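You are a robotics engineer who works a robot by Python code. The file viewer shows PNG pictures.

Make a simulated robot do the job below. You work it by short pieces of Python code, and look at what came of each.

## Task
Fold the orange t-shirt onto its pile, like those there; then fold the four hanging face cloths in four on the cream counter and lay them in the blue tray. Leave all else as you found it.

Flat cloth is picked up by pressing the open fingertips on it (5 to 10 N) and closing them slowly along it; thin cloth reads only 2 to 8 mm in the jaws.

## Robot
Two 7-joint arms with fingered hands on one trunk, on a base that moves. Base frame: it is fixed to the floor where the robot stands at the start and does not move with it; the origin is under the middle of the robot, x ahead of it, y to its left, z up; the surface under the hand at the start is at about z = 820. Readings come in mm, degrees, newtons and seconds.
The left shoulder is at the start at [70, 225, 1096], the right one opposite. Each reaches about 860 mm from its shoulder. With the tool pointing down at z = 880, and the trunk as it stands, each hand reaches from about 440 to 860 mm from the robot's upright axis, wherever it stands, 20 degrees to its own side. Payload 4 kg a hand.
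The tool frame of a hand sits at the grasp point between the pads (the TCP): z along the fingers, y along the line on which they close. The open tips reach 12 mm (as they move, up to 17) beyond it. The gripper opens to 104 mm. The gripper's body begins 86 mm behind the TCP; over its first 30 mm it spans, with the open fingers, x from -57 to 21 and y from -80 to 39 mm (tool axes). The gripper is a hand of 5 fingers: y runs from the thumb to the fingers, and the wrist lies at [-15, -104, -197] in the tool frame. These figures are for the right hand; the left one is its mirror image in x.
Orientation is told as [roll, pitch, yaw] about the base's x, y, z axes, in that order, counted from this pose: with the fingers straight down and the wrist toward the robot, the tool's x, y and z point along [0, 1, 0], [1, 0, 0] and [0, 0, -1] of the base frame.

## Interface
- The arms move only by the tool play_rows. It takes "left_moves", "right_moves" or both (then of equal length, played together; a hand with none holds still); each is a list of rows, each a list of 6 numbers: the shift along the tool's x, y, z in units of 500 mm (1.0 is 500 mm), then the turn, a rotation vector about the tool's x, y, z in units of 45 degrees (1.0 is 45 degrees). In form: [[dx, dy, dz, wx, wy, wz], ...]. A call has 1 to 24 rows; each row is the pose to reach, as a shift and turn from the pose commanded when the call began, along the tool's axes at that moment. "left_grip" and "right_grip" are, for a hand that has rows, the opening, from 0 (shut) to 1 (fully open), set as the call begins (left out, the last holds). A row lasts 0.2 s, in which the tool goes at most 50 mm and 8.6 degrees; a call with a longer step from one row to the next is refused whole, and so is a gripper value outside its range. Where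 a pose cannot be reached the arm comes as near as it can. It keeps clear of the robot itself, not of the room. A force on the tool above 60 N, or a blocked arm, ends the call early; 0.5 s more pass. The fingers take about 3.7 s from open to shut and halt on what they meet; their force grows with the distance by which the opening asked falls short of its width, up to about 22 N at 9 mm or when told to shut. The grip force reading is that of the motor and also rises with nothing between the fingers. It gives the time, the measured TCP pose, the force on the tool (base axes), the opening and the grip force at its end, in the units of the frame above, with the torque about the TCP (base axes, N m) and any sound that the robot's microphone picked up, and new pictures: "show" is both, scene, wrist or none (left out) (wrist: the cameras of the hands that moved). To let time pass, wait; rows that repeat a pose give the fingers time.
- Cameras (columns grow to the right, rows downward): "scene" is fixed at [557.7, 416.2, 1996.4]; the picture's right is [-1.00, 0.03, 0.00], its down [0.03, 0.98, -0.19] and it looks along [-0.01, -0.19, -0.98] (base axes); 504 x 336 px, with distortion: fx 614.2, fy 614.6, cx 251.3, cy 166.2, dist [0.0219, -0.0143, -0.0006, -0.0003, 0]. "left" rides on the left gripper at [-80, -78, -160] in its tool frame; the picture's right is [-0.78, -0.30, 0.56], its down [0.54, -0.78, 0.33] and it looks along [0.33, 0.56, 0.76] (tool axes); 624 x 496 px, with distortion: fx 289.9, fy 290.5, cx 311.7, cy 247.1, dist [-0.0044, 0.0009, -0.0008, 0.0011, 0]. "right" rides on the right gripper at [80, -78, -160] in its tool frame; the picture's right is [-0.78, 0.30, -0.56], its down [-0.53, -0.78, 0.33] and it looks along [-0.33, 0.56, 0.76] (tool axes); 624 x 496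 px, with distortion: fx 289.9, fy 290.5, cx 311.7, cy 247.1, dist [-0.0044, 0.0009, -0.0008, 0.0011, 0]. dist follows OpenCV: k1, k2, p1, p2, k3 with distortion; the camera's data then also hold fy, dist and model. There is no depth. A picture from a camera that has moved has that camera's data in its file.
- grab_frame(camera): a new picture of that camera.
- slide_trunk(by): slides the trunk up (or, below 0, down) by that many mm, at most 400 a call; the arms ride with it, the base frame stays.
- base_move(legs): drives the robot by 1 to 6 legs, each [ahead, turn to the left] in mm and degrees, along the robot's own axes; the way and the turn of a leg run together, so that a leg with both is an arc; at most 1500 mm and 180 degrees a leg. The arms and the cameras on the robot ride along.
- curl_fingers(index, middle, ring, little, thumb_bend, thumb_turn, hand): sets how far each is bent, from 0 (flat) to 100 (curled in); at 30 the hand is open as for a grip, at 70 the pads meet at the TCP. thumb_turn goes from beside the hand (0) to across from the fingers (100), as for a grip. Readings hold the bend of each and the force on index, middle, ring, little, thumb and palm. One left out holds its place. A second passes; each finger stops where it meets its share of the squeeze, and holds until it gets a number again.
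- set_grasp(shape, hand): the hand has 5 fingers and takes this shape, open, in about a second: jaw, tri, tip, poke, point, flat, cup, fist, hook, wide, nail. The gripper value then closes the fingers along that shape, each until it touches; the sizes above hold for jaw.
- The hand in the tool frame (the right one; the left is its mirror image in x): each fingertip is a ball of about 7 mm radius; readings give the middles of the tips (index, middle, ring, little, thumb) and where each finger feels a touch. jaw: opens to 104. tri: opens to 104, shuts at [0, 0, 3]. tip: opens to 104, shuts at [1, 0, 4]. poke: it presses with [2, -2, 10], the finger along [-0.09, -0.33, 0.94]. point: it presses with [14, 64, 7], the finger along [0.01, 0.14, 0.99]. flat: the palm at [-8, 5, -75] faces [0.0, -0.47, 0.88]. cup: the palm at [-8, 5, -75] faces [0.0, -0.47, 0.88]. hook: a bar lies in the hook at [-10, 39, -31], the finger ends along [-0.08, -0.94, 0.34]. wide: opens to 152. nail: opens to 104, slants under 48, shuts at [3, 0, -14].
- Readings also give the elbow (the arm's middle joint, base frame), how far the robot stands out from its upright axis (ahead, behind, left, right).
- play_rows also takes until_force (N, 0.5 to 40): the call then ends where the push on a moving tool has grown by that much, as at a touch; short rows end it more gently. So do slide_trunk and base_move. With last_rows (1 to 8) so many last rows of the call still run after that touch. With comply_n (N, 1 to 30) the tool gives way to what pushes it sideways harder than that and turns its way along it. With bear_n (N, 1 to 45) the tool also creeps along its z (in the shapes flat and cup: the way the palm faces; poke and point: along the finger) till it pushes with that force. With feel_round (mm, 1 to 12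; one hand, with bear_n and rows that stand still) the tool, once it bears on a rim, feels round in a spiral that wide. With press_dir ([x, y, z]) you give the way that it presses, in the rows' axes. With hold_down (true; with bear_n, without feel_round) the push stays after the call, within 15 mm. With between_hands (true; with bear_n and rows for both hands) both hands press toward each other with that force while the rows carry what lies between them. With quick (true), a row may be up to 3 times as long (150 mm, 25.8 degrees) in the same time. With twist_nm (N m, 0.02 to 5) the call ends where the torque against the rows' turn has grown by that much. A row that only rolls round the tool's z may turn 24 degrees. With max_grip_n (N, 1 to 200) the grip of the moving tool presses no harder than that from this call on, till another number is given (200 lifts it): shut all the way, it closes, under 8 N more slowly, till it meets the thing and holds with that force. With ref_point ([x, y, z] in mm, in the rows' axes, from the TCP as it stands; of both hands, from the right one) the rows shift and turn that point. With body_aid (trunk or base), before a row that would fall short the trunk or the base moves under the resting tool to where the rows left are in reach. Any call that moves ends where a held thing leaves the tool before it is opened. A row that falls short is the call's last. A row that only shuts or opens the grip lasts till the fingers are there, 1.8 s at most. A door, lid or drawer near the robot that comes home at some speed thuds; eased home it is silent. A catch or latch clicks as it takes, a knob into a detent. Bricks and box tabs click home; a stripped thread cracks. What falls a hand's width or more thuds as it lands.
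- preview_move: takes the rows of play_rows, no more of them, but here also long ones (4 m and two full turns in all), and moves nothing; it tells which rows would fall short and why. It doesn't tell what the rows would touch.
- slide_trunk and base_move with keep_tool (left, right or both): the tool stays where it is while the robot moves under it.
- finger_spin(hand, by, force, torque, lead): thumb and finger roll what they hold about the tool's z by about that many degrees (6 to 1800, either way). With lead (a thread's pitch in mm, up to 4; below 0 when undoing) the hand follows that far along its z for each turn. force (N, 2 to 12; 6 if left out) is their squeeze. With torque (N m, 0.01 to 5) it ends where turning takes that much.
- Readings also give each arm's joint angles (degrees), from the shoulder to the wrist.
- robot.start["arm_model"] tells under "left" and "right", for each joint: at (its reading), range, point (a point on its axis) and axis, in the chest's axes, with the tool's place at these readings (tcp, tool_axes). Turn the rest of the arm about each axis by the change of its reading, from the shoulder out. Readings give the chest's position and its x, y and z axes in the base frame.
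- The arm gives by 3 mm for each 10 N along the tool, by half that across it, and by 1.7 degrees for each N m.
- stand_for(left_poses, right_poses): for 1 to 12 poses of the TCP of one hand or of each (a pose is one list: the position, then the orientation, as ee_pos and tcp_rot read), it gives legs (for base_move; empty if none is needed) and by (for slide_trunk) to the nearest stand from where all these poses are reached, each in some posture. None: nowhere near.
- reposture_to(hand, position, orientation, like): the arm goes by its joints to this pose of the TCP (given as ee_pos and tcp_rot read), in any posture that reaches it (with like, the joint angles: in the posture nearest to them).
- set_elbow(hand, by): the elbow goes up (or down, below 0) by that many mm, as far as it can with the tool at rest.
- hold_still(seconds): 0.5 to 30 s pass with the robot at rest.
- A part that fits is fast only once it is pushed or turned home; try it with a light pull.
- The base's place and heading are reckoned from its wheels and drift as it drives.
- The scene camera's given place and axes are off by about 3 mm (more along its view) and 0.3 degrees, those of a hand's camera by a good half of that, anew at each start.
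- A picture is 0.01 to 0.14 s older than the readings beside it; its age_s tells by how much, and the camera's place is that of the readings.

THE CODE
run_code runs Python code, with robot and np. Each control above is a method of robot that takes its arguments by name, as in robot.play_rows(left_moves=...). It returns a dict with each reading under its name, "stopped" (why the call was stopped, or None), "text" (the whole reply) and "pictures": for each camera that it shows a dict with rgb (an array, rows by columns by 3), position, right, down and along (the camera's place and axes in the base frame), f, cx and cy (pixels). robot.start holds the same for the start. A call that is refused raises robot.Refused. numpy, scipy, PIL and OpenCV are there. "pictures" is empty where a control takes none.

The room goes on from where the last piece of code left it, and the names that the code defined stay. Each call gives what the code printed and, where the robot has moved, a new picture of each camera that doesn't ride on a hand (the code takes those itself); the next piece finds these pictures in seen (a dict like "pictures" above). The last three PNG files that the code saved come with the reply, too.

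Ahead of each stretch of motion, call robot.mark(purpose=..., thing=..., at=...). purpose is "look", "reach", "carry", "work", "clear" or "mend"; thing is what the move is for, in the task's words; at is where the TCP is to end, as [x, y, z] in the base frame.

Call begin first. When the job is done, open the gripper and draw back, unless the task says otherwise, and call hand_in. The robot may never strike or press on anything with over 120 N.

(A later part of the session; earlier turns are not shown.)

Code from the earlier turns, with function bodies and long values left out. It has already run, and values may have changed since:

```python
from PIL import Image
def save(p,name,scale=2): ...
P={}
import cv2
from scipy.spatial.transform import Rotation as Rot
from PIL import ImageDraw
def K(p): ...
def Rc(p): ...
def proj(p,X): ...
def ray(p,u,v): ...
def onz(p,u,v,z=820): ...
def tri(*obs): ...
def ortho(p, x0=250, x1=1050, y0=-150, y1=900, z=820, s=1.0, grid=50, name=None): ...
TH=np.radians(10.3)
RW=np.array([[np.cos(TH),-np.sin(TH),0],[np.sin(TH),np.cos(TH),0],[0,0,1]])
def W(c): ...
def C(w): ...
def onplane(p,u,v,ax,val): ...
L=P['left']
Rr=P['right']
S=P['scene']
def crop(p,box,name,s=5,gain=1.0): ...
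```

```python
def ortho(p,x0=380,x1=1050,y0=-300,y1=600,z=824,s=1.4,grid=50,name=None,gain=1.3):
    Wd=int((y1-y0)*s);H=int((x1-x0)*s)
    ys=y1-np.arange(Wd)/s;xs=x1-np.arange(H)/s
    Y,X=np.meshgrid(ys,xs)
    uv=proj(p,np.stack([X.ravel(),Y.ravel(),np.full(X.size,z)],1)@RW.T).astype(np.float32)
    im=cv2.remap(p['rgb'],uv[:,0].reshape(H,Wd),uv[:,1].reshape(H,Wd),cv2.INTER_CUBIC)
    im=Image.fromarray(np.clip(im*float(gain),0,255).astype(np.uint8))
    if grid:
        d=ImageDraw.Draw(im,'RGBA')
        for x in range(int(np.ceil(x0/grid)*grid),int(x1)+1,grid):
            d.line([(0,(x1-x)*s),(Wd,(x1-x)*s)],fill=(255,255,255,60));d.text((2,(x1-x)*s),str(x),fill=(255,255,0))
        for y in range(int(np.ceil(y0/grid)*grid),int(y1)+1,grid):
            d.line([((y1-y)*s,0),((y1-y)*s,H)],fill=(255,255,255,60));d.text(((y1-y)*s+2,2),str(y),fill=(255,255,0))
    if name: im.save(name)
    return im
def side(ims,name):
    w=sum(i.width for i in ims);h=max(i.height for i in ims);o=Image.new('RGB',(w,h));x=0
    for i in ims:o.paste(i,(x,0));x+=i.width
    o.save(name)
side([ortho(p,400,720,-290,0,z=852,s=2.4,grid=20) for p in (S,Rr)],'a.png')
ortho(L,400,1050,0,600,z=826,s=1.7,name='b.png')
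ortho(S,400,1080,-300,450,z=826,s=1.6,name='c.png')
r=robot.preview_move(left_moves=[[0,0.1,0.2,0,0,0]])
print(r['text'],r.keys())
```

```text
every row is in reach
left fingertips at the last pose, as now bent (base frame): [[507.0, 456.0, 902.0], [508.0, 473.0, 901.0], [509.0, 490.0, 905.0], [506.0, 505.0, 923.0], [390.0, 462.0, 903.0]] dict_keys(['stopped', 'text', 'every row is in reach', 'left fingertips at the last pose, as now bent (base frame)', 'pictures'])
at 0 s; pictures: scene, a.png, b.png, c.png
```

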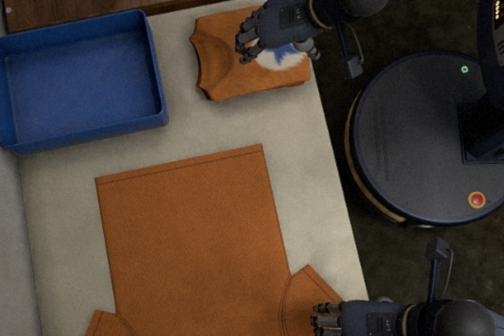

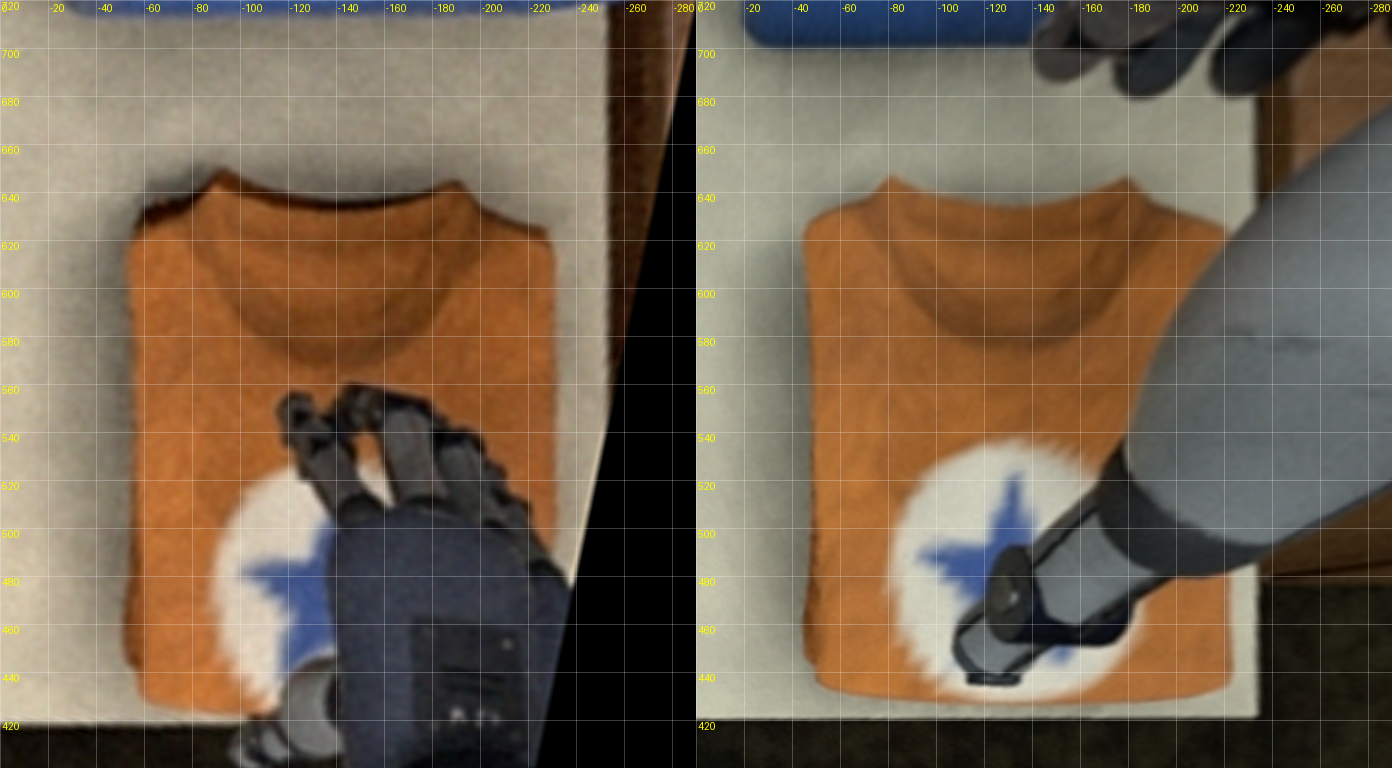

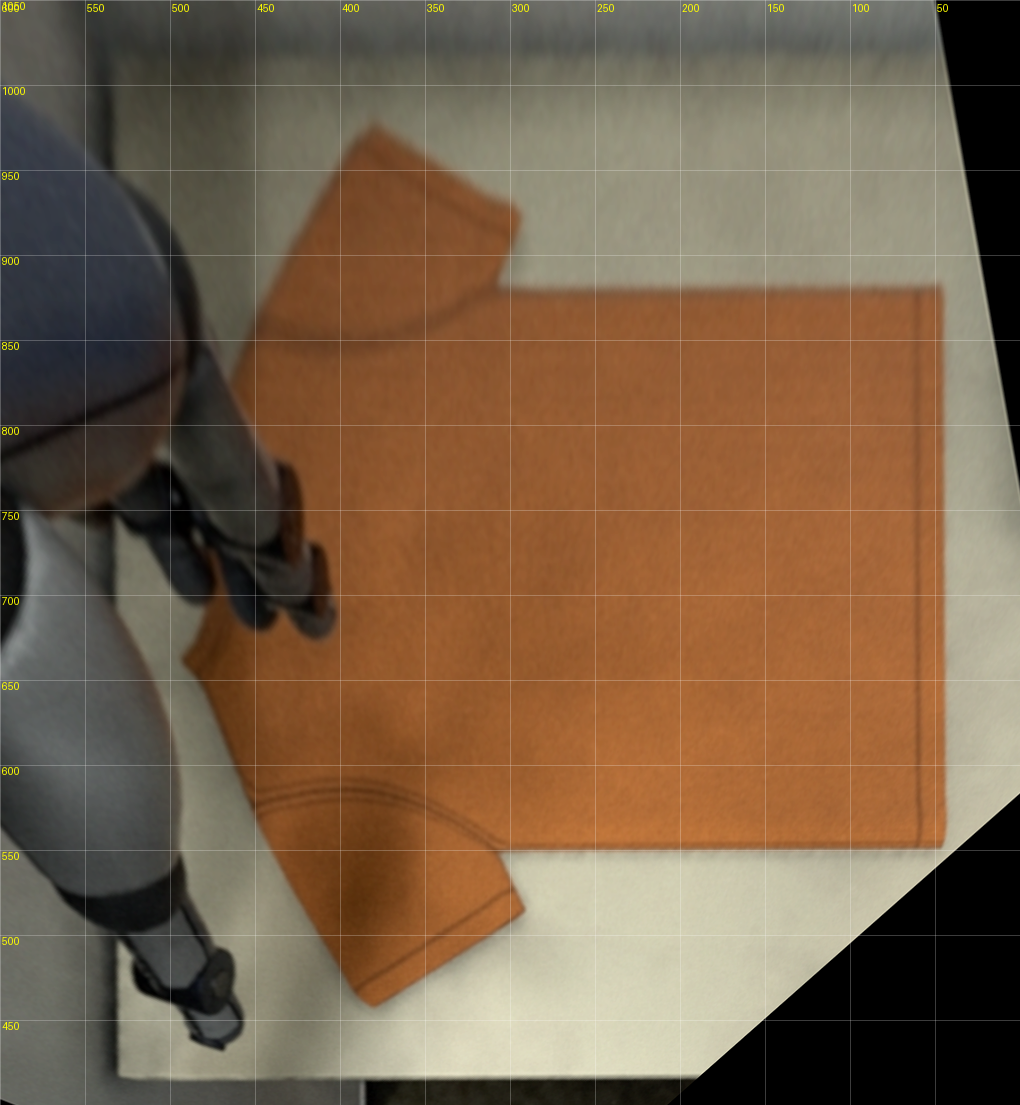

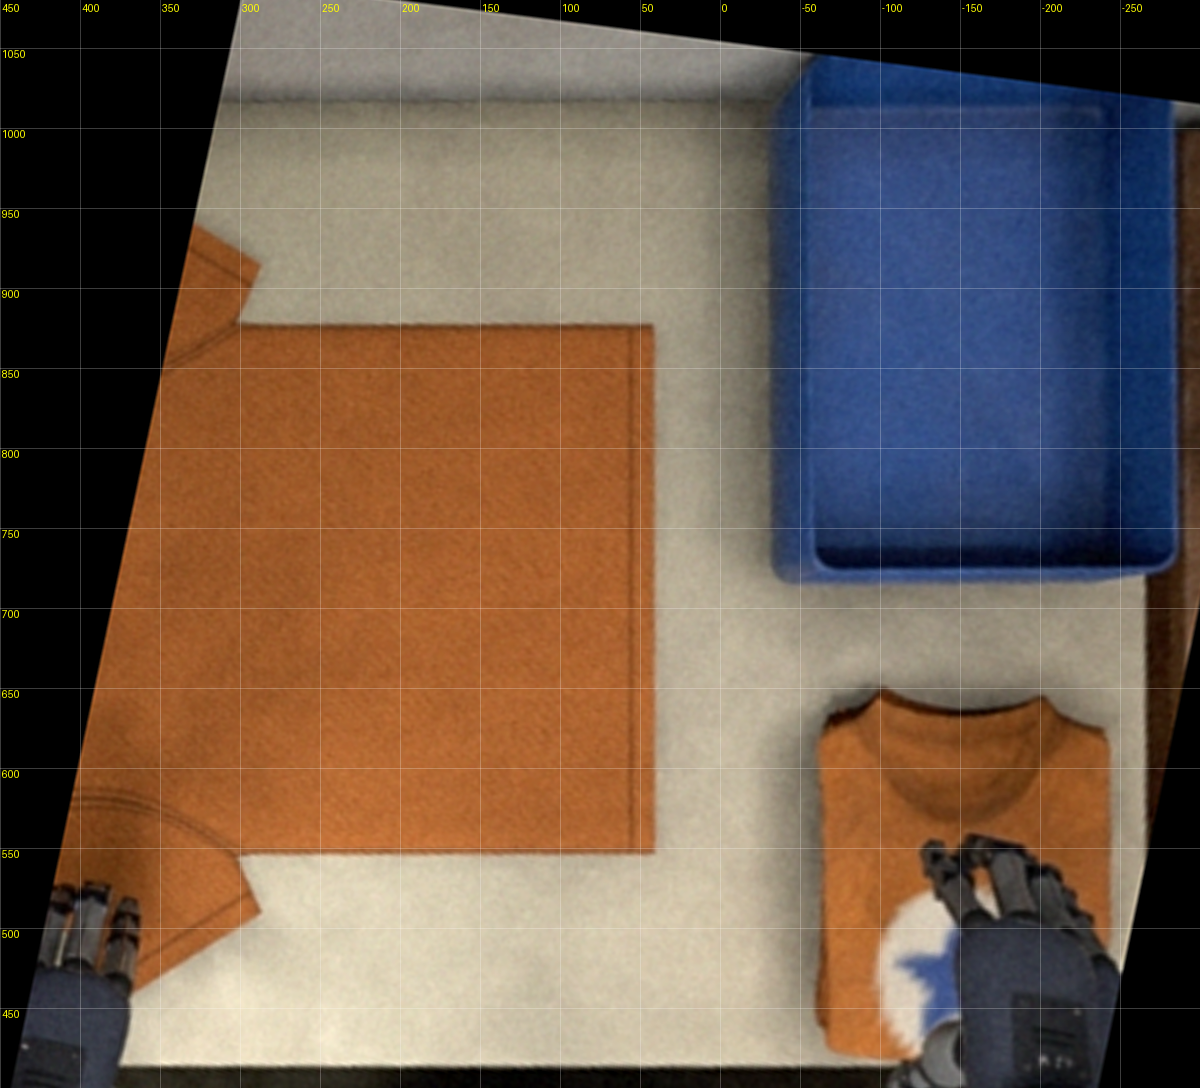

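```python
from scipy.spatial.transform import Slerp
from scipy.interpolate import PchipInterpolator
R0=np.array([[0,1,0],[1,0,0],[0,0,-1.]])
ST={'r':robot.start}
def Rb(rpy): return Rot.from_euler('xyz',rpy,degrees=True).as_matrix()@R0
def ori(yaw=0,pitch=0,roll=0): return Rb([roll,pitch,yaw])   # in counter axes
def pose(u,v,z,yaw=0,pitch=0,roll=0): return (np.array([u,v,z],float),ori(yaw,pitch,roll))
def cur(h):
    r=ST['r'];return (C(r[h+'_ee_pos']),RW.T@Rb(r[h+'_tcp_rot']))
def rpy(R): return Rot.from_matrix(R@R0.T).as_euler('xyz',degrees=True)
def upd(r):
    if 'left_ee_pos' in r: ST['r']=r
    return r
def basepose():
    x,y,hd=ST['r']['robot x, y, heading'];c=C([x,y,0]);return np.array([c[0],c[1],hd-10.3])
def rep(hs=('left','right'),tips=False):
    r=ST['r'];print('t',r['clock'],'stopped:',r['stopped'],'base',basepose(),'chest z',r['chest position'][2])
    for h in hs:
        p,R=cur(h);print(' ',h,p,'rpy',rpy(R),'F',C(r[h+'_ft_force']),'w',r[h+'_gripper_width'],'ff',r[h+'_finger forces'],'elb',C(r[h+'_elbow']),'q',np.round(r[h+'_joint angles']).astype(int).tolist())
        if tips: print('    tips',[np.round(p+R@np.array(t),1).tolist() for t in r[h+'_fingertips']])
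def torows(h,poses,start=None):
    p0,Ra=start or cur(h);rows=[]
    for p,R in poses:
        rows.append(list(Ra.T@(p-p0)/500)+list(np.degrees(Rot.from_matrix(Ra.T@R).as_rotvec())/45))
    return [[float(x) for x in r] for r in rows]
def plan(ways,step=40,astep=7.0,nmin=2,starts=None,smooth=True):
    # ways: {hand:[poses]} of equal length; gives {hand:[poses per row]} on one flowing, eased path
    hs=list(ways);full={h:[(starts or {}).get(h) or cur(h)]+list(ways[h]) for h in hs};n=len(full[hs[0]])
    seg=[]
    for i in range(n-1):
        seg.append(max(1e-3,max(max(np.linalg.norm(full[h][i+1][0]-full[h][i][0])/step,np.degrees(Rot.from_matrix(full[h][i][1].T@full[h][i+1][1]).magnitude())/astep) for h in hs)))
    T=np.r_[0,np.cumsum(seg)];N=max(nmin,int(np.ceil(T[-1]+1)))
    while True:
        w=np.ones(N)
        if N>=4: w[0]=w[-1]=0.5
        ts=np.minimum(np.cumsum(w)/w.sum()*T[-1],T[-1]);out={};ok=True
        for h in hs:
            Pp=np.array([q[0] for q in full[h]])
            ps=PchipInterpolator(T,Pp)(ts) if (smooth and n>2) else np.stack([np.interp(ts,T,Pp[:,k]) for k in range(3)],1)
            Rs=Slerp(T,Rot.from_matrix([q[1] for q in full[h]]))(ts).as_matrix()
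            out[h]=list(zip(ps,Rs));al=[full[h][0]]+out[h]
            for a,b in zip(al,al[1:]):
                if np.linalg.norm(a[0]-b[0])>48 or np.degrees(Rot.from_matrix(a[1].T@b[1]).magnitude())>8.2: ok=False
        if ok: return out
        N+=1
def play(pl,lg=None,rg=None,show=None,**kw):
    n=len(next(iter(pl.values())));k=int(np.ceil(n/24));m=int(np.ceil(n/k))
    for i in range(0,n,m):
        a={h+'_moves':torows(h,pl[h][i:i+m]) for h in pl}
        if lg is not None: a['left_grip']=float(lg)
        if rg is not None: a['right_grip']=float(rg)
        if show and i+m>=n: a['show']=show
        r=upd(robot.play_rows(**a,**kw))
        if r['stopped']: print('STOP',r['stopped']);break
    return r
def go(l=None,r=None,lg=None,rg=None,step=40,astep=7.0,nmin=2,smooth=True,**kw):
    ways={}
    if l is not None: ways['left']=l if isinstance(l,list) else [l]
    if r is not None: ways['right']=r if isinstance(r,list) else [r]
    return play(plan(ways,step,astep,nmin,smooth=smooth),lg,rg,**kw)
def prev(l=None,r=None):
    a={}
    if l is not None:a['left_moves']=torows('left',l if isinstance(l,list) else [l])
    if r is not None:a['right_moves']=torows('right',r if isinstance(r,list) else [r])
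    t=robot.preview_move(**a)['text'];print('\n'.join(x for x in t.split('\n') if 'fingertips' not in x))
def mark(purpose,thing,c): robot.mark(purpose=purpose,thing=thing,at=[float(x) for x in W(c[0] if isinstance(c,tuple) else c)])
HIST=[]
def pics(cs=('scene','left','right')):
    o={c:robot.grab_frame(camera=c)['pictures'][c] for c in cs};HIST.append(o);return o
def big(p,s=1.6,gain=1.3):
    im=Image.fromarray(np.clip(p['rgb']*float(gain),0,255).astype(np.uint8));return im.resize((int(im.width*s),int(im.height*s)),Image.LANCZOS)
HIST.append(P)
lp=pose(489,353,858,yaw=20,pitch=3);rp=pose(567,68,858,yaw=0,pitch=3)
prev([lp,pose(740,350,850,-15)],[rp,pose(670,68,850)])
mark('reach','orange t-shirt',lp)
r=go(lp,rp,lg=0.3,rg=0.3,nmin=12)
rep(tips=True);print(r['text'])
Q=pics();side([big(Q['left'],1.4),big(Q['right'],1.4)],'a.png')
```

```text
every row is in reach
t 2.9 stopped: None base [  1.2  -1.  -10.4] chest z 1095.7
  left [489.  352.9 857.7] rpy [ 0.1  2.9 19.9] F [ 0.1 -1.4  2.1] w 30.9 ff [0.0, 0.0, 0.0, 0.0, 0.0, 0.0] elb [156.6 509.2 965. ] q [-12, 66, 18, 129, 45, -90, 55]
    tips [[511.9, 355.3, 852.6], [506.4, 370.8, 852.2], [502.1, 385.6, 856.4], [498.5, 400.8, 868.9], [467.3, 345.0, 856.7]]
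  right [566.5  68.1 858. ] rpy [-0.3  3.  -0. ] F [ 0.3 -0.6  0.8] w 30.6 ff [0.1, 0.1, 0.1, 0.0, 0.0, 0.0] elb [ 359. -234. 1085.] q [88, -7, -94, 76, -124, 77, -102]
    tips [[588.5, 73.7, 853.1], [588.5, 57.1, 852.6], [589.3, 41.6, 856.9], [592.7, 25.7, 870.1], [541.8, 67.6, 856.2]]
clock: 2.9
left_ee_pos: [418.0, 434.6, 857.7]
left_tcp_rot: [0.1, 2.9, 30.2]
left_ft_force: [0.4, -1.4, 2.1]
left_wrist_torque: [0.01, 0.32, 0.19]
left_gripper_width: 30.9
left_finger_force: 0.2
left_shape: jaw
left_bend: [58.0, 58.0, 58.0, 58.0, 58.0, 100.0]
left_finger forces: [0.0, 0.0, 0.0, 0.0, 0.0, 0.0]
left_fingertips: [[-5.5, 22.6, 4.0], [10.9, 22.7, 4.4], [26.3, 23.5, 0.2], [41.9, 24.7, -12.4], [0.0, -23.0, 2.2]]
left_joint angles: [-11.5, 65.8, 18.4, 128.6, 45.2, -90.1, 54.9]
left_elbow: [63.0, 529.0, 965.0]
right_ee_pos: [545.2, 168.3, 858.0]
right_tcp_rot: [-0.3, 3.0, 10.3]
right_ft_force: [0.4, -0.5, 0.8]
right_wrist_torque: [0.06, 0.13, -0.11]
right_gripper_width: 30.6
right_finger_force: 0.0
right_shape: jaw
right_bend: [58.0, 58.0, 58.0, 58.0, 58.0, 100.0]
right_finger forces: [0.1, 0.1, 0.1, 0.0, 0.0, 0.0]
right_fingertips: [[5.6, 22.2, 3.7], [-11.0, 22.2, 4.3], [-26.5, 22.8, 0.0], [-42.5, 25.5, -13.2], [-0.5, -24.6, 3.1]]
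right_joint angles: [88.4, -6.7, -94.4, 75.7, -123.9, 76.7, -102.5]
right_elbow: [395.0, -166.0, 1085.0]
left joints allow a turn about the tool's z of: [220.0, -40.0]
right joints allow a turn about the tool's z of: [40.0, -50.0]
trunk travel left (down, up): [-591.0, 349.0]
robot x, y, heading: [1.4, -0.8, -0.1]
stands out: [610.0, 270.0, 610.0, 310.0]
chest position: [0.1, 0.3, 1095.7]
chest axes: [[1.0, 0.0, -0.0001], [0.0, 1.0, -0.0002], [0.0001, 0.0002, 1.0]]
at 3 s; pictures: scene, a.png
```

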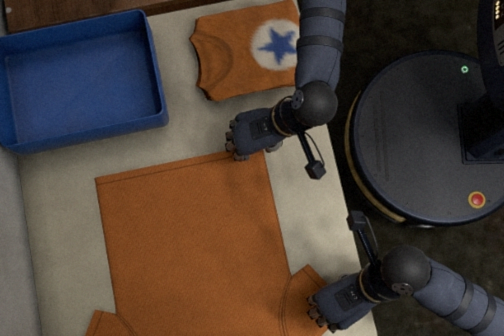

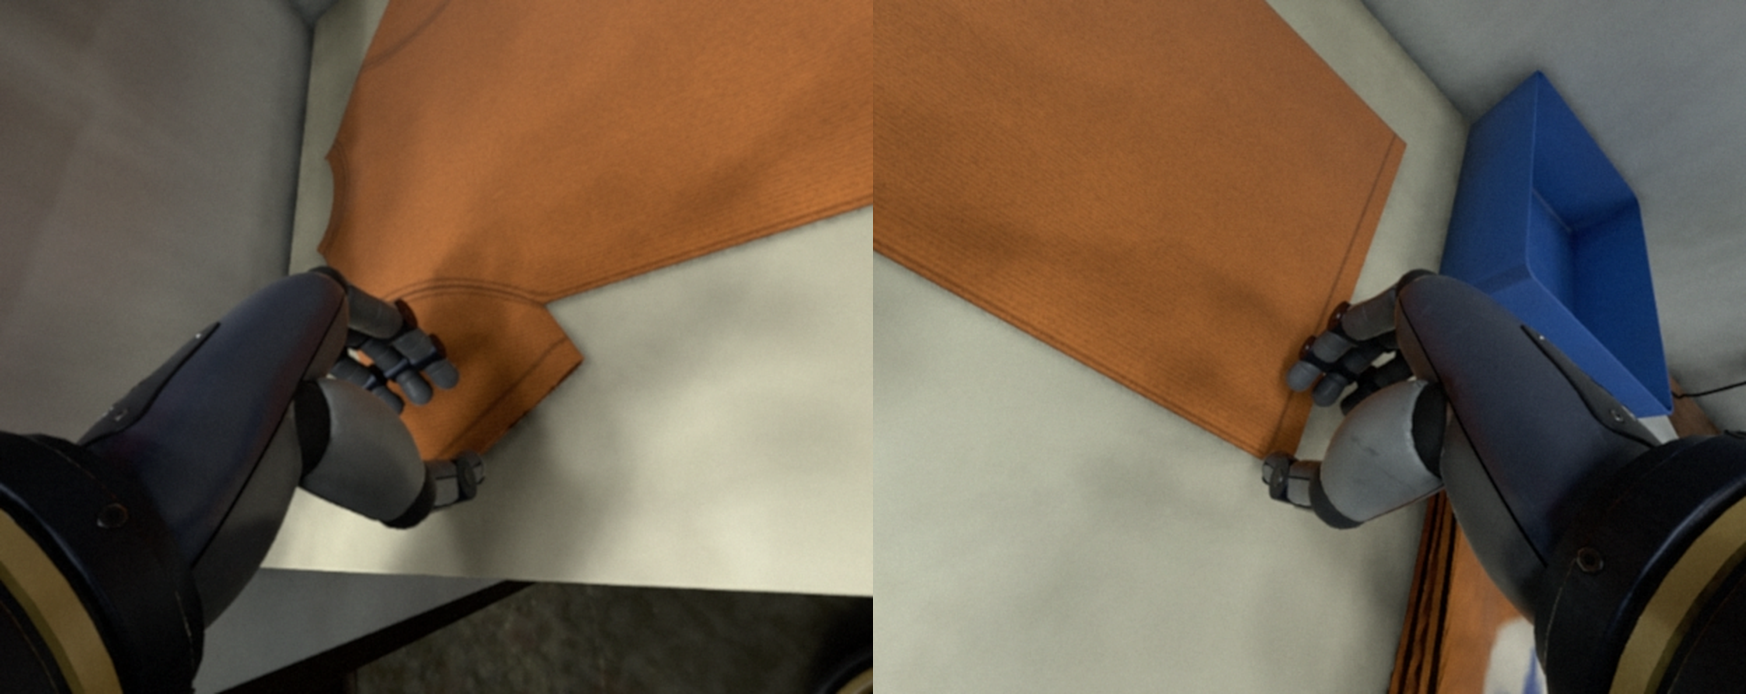

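```python
def T3(*obs):
    X,e=tri(*obs);return C(X),e
print(T3((L,890/2,508/2),(Q['left'],583/1.4,358/1.4)))
print(T3((L,832/2,486/2),(Q['left'],546/1.4,303/1.4)))
print(T3((L,557/2,547/2),(Q['left'],318/1.4,249/1.4)))
print(T3((Rr,457/2,206/2),(Q['right'],(1406-873)/1.4,145/1.4)))
side([ortho(Q['left'],420,800,250,550,z=824,s=2.2,grid=20),ortho(Q['right'],420,800,-50,250,z=824,s=2.2,grid=20)],'a.png')
ortho(Q['scene'],400,700,-290,0,z=856,s=3,grid=20,name='b.png')
big(Q['left'],2,2.2).save('c.png')
```

```text
(array([515.5, 292. , 823.9]), [0.9, 0.9])
(array([550.1, 306. , 823. ]), [1.3, 1.3])
(array([662. , 491.4, 825.6]), [0.6, 0.6])
(array([880.7,  48.5, 821.6]), [1.1, 1.1])
at 3 s; pictures: a.png, b.png, c.png
```

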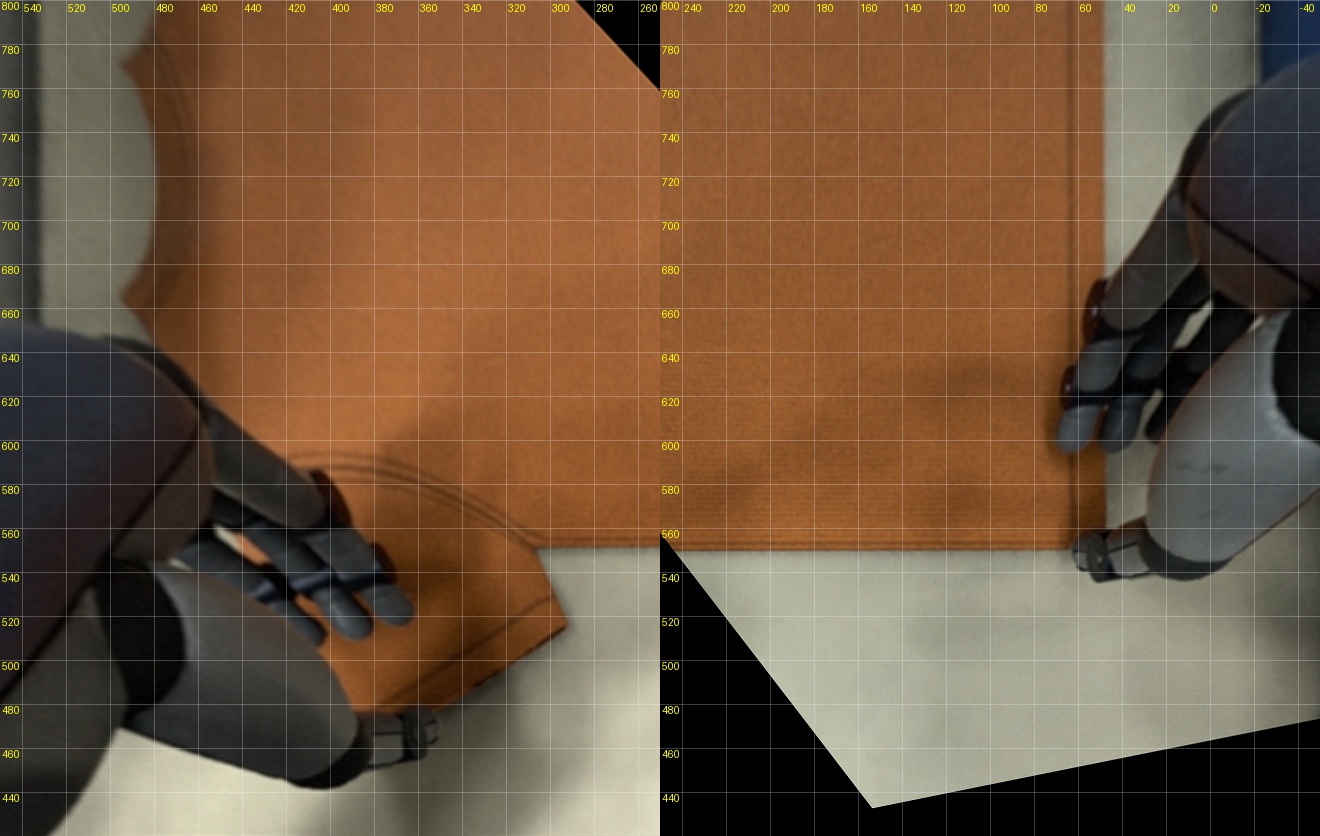

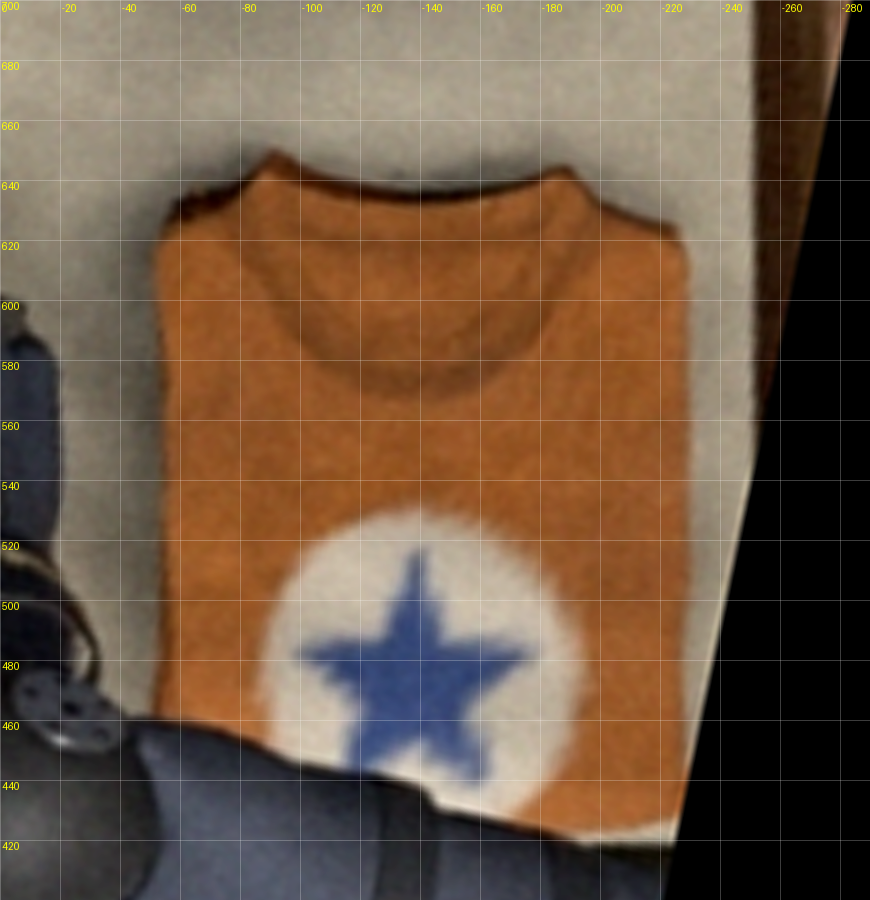

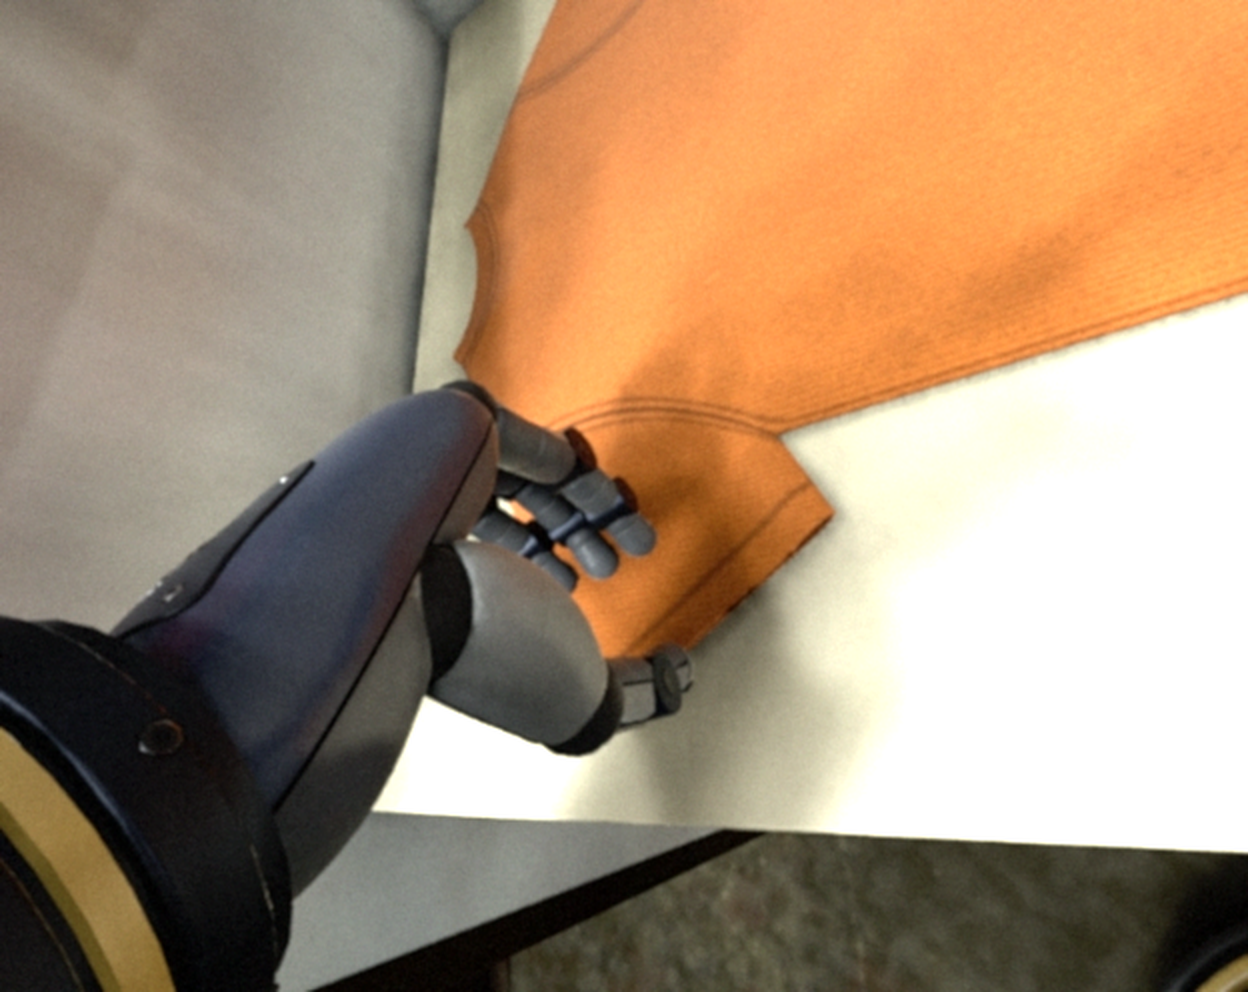

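```python
lp=pose(500,357,838,yaw=22,pitch=-3);rp=pose(571,72,838,yaw=0,pitch=-3)
mark('reach','orange t-shirt',lp)
go(lp,rp,nmin=3)
Z=[[0.]*6]
r=upd(robot.play_rows(left_moves=Z*5,right_moves=Z*5,bear_n=6))
rep(tips=True);print(r['text'][:300])
```

```text
t 5.3 stopped: None base [  1.2  -1.  -10.4] chest z 1095.3
  left [499.2 356.7 833.1] rpy [-0.1 -2.9 22.2] F [2.2 1.  5.8] w 31.6 ff [0.1, 0.0, 0.1, 0.0, 2.4, 0.1] elb [143.  501.5 946. ] q [-14, 62, 16, 129, 34, -85, 58]
    tips [[522.4, 360.2, 830.3], [516.3, 375.4, 829.8], [511.0, 389.9, 834.0], [505.6, 404.6, 846.7], [477.7, 347.0, 828.7]]
  right [570.8  72.2 832.5] rpy [ 0.5 -2.7  0.1] F [0.6 1.1 7.3] w 30.9 ff [0.0, 0.0, 0.0, 0.1, 6.4, 0.0] elb [ 356.4 -236.5 1054. ] q [83, -6, -95, 78, -135, 76, -99]
    tips [[593.9, 77.9, 830.0], [593.2, 61.3, 829.2], [593.6, 45.7, 833.3], [595.8, 29.6, 846.5], [547.9, 71.8, 828.8]]
clock: 5.3
left_ee_pos: [427.4, 440.2, 833.1]
left_tcp_rot: [-0.1, -2.9, 32.5]
left_ft_force: [2.0, 1.4, 5.8]
left_mean force: [1.68, 0.79, 3.1]
left_wrist_torque: [-0.37, 0.34, -0.12]
left_gripper_width: 31.6
left_finger_force: 0.0
left_shape: jaw
left_bend: [58.0, 58.0, 58.0, 58.0, 58.0, 100.0]
le
at 5 s; pictures: scene
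```

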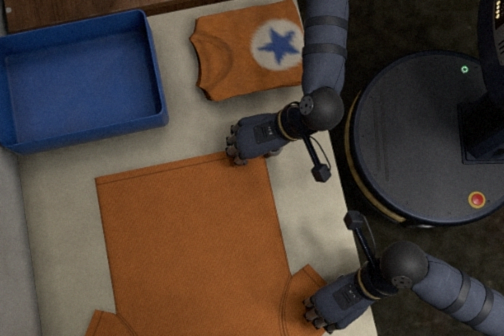

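```python
mark('work','orange t-shirt',lp)
def trow(dx=0,dy=0,dz=0,wx=0,wy=0,wz=0): return [dx/500,dy/500,dz/500,wx/45,wy/45,wz/45]
# tool x = +v : a turn about it is a pitch
rows=[trow(dz=0.8,wx=1.5),trow(dz=1.5,wx=3)]+[trow(dz=1.5,wx=3)]*2
r=upd(robot.play_rows(left_moves=rows,right_moves=rows,bear_n=7))
rep(tips=True)
Q=pics(('left','right'))
def hc(Q,name,gain=1.5):
    ims=[]
    for h in ('left','right'):
        if h in Q:
            box=(200,170,440,410) if h=='left' else (184,170,424,410)
            a=np.clip(Q[h]['rgb']*float(gain),0,255).astype(np.uint8);ims.append(Image.fromarray(a).crop(box).resize((720,720),Image.LANCZOS))
    side(ims,name)
hc(Q,'a.png')
```

```text
t 6.6 stopped: None base [  1.2  -1.  -10.4] chest z 1095.1
  left [500.5 357.1 832.7] rpy [-0.1 -0.5 22.1] F [ 2.  -0.3  6.3] w 30.9 ff [0.0, 0.1, 0.0, 0.0, 0.0, 0.0] elb [150.4 503.2 950. ] q [-12, 63, 14, 127, 37, -86, 57]
    tips [[523.1, 359.7, 829.1], [517.5, 375.7, 828.5], [512.4, 390.3, 832.7], [507.5, 405.2, 845.2], [478.2, 347.9, 829.1]]
  right [571.5  72.2 831.9] rpy [ 0.5 -0.7  0.1] F [1.  0.6 7.4] w 32.0 ff [0.1, 0.0, 0.0, 0.0, 0.2, 0.1] elb [ 357.  -233.6 1054. ] q [83, -7, -94, 76, -133, 76, -101]
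    tips [[593.6, 78.0, 829.1], [594.0, 61.4, 829.8], [594.4, 45.7, 831.9], [596.9, 29.6, 845.0], [547.3, 72.0, 828.6]]
at 7 s; pictures: scene, a.png
```

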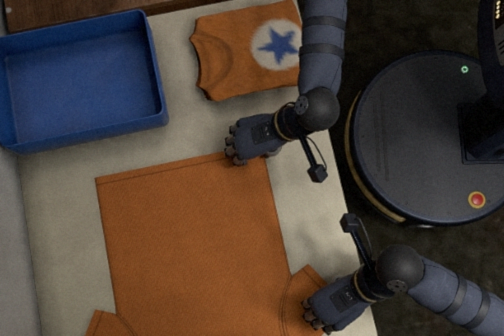

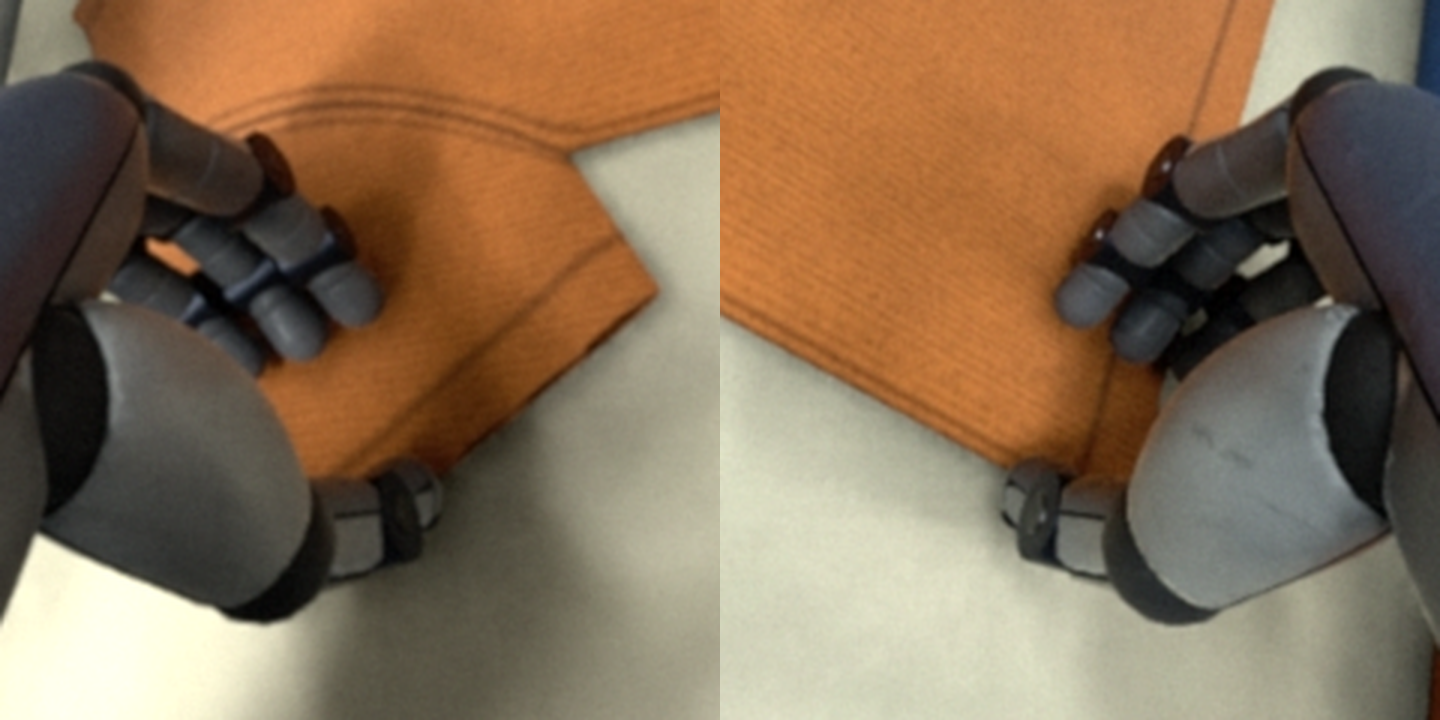

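```python
rows=[trow(dy=min(10,2*i)) for i in range(0,9)]
r=upd(robot.play_rows(left_moves=rows,right_moves=rows,bear_n=7,left_grip=0.0,right_grip=0.0))
rep(tips=True);print(r['left_finger_force'],r['right_finger_force'])
Q=pics(('left','right'));hc(Q,'a.png')
```

```text
t 10.6 stopped: None base [  1.2  -1.  -10.4] chest z 1095.2
  left [508.2 360.1 833.1] rpy [-0.2 -0.4 22.1] F [-2.1  0.2  6.5] w 0.0 ff [0.0, 0.1, 0.0, 0.1, 0.1, 0.0] elb [156.5 503.1 952. ] q [-10, 64, 13, 125, 38, -85, 56]
    tips [[515.7, 355.5, 827.6], [508.0, 371.8, 829.8], [498.3, 386.1, 831.8], [493.4, 400.4, 844.8], [501.5, 357.0, 829.9]]
  right [580.1  72.4 832.4] rpy [ 0.5 -0.4  0.2] F [-1.4  0.7  8.2] w 0.0 ff [0.1, 0.0, 0.1, 0.0, 0.0, 0.0] elb [ 356.7 -229.5 1055. ] q [83, -8, -94, 73, -132, 74, -102]
    tips [[584.1, 79.1, 827.2], [583.7, 60.8, 828.3], [579.7, 44.8, 831.4], [582.5, 29.9, 844.8], [573.3, 73.2, 828.7]]
22.2 22.1
at 11 s; pictures: scene, a.png
```

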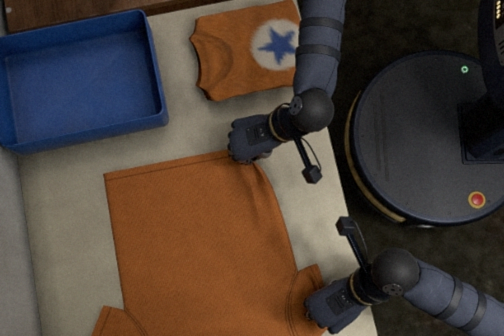

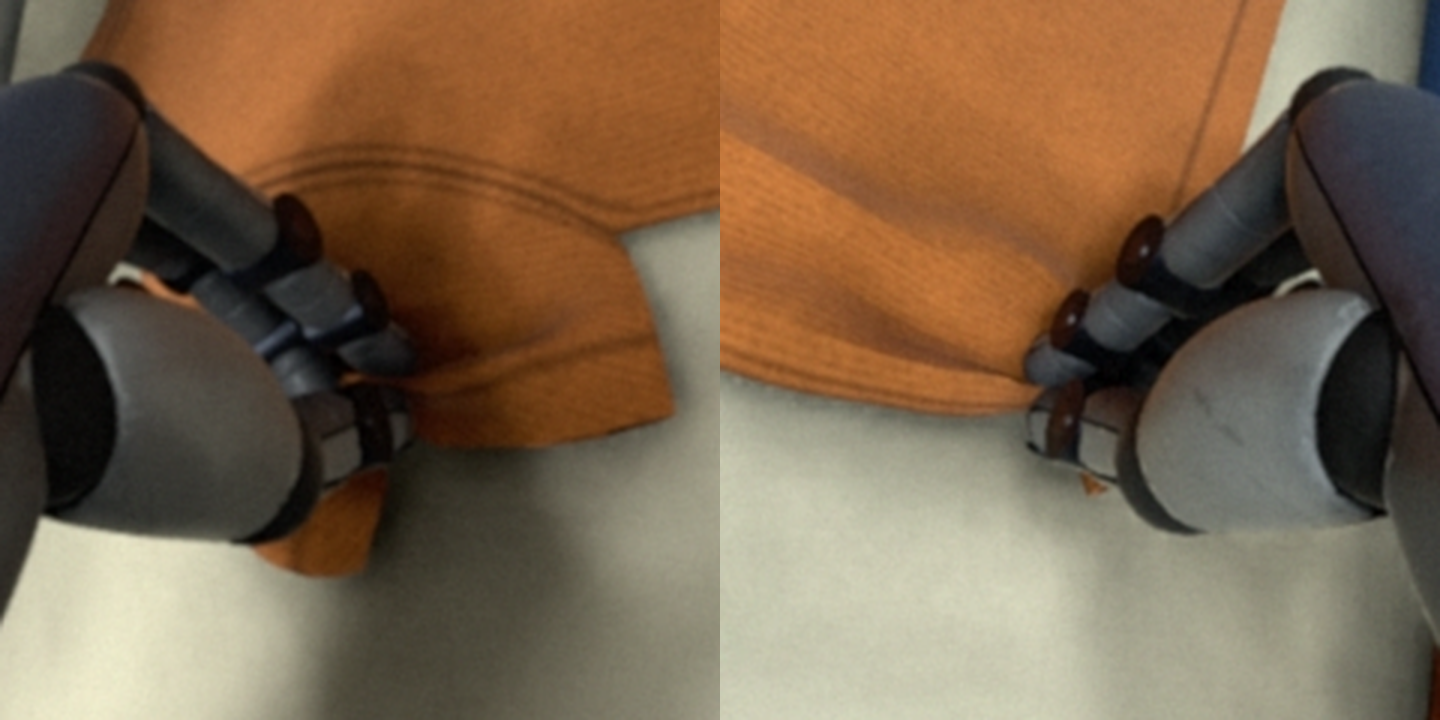

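```python
Q=pics()
ortho(Q['scene'],420,1000,-20,420,z=823,s=1.5,grid=20,name='a.png')
side([ortho(Q['left'],420,1000,200,550,z=823,s=1.8,grid=20),ortho(Q['right'],420,1000,-20,330,z=823,s=1.8,grid=20)],'b.png')
```

```text
at 11 s; pictures: a.png, b.png
```

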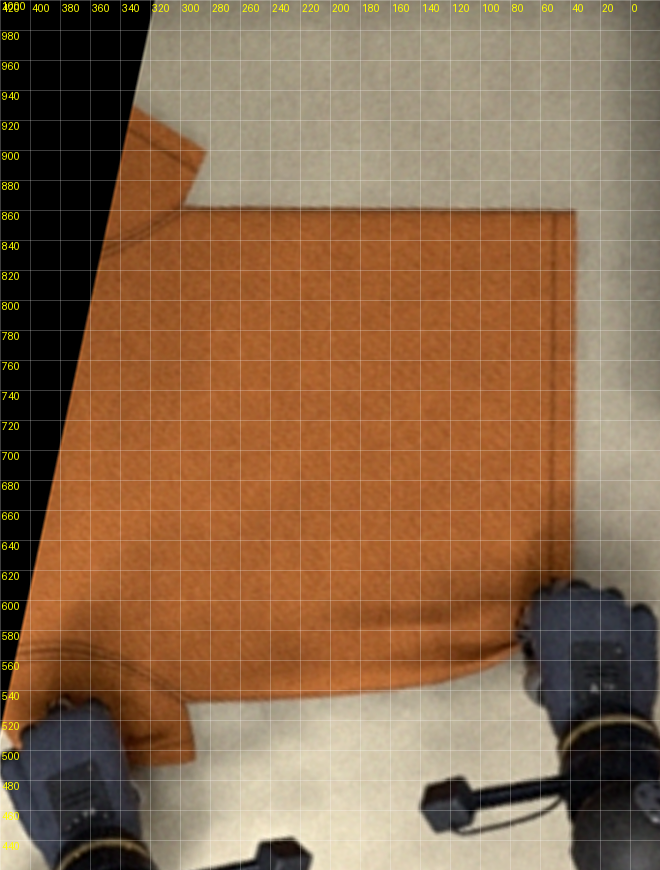

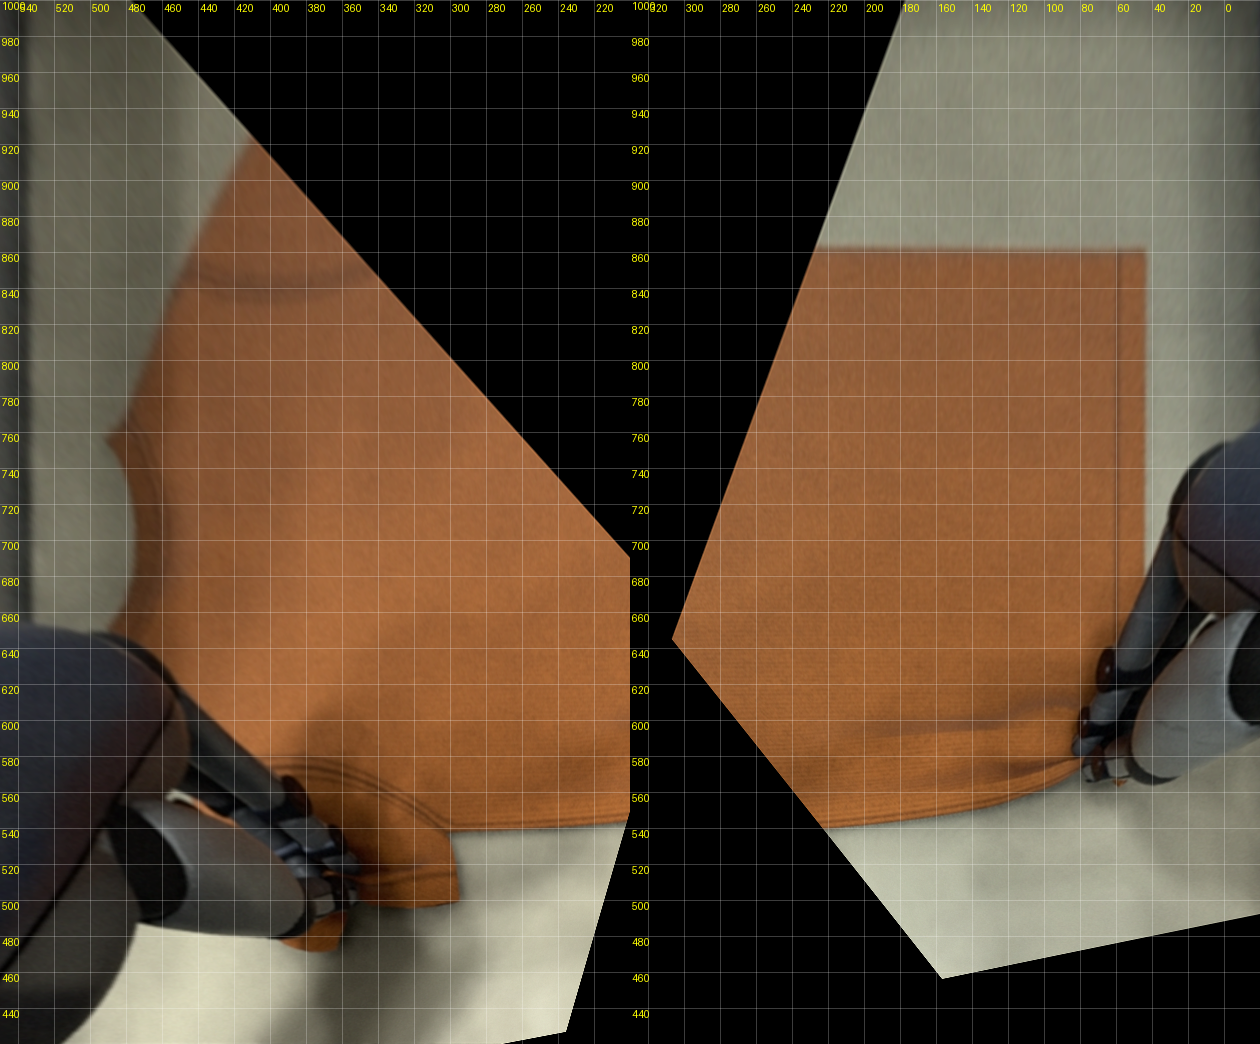

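```python
def arc(p0,p1,h,y0,y1,t0,t1,n=5,pitch=0,roll=0):
    out=[]
    for t in np.linspace(t0,t1,n+1)[1:]:
        a=np.pi*t;s=(1-np.cos(a))/2;p=np.array(p0,float)*(1-s)+np.array(p1,float)*s;p[2]+=h*np.sin(a)
        out.append(pose(*p,yaw=y0+(y1-y0)*s,pitch=pitch,roll=roll))
    return out
l0=cur('left')[0];r0=cur('right')[0]
l1=[716,360,842];r1=[642,72,842]
mark('work','orange t-shirt',l1)
go(arc(l0,l1,88,22,-18,0,0.5),arc(r0,r1,30,0,0,0,0.5),step=22)
rep();Q=pics();side([big(Q['left'],1.4),big(Q['right'],1.4)],'a.png');big(Q['scene'],2.5).save('b.png')
```

```text
t 12.6 stopped: None base [  1.2  -1.  -10.4] chest z 1095.1
  left [614.1 360.7 919.6] rpy [-0.2  0.5  2. ] F [-1.1  1.2  1.1] w 0.0 ff [0.1, 0.0, 0.1, 0.1, 0.1, 0.1] elb [253.9 485.4 985. ] q [32, 65, -11, 102, 55, -84, 26]
  right [612.4  72.7 862.6] rpy [-0.1  0.6 -0.1] F [ 0.   0.2 -0.5] w 0.0 ff [0.0, 0.0, 0.0, 0.0, 0.0, 0.0] elb [ 357.6 -213.4 1073. ] q [86, -10, -91, 64, -127, 74, -110]
at 13 s; pictures: scene, a.png, b.png
```

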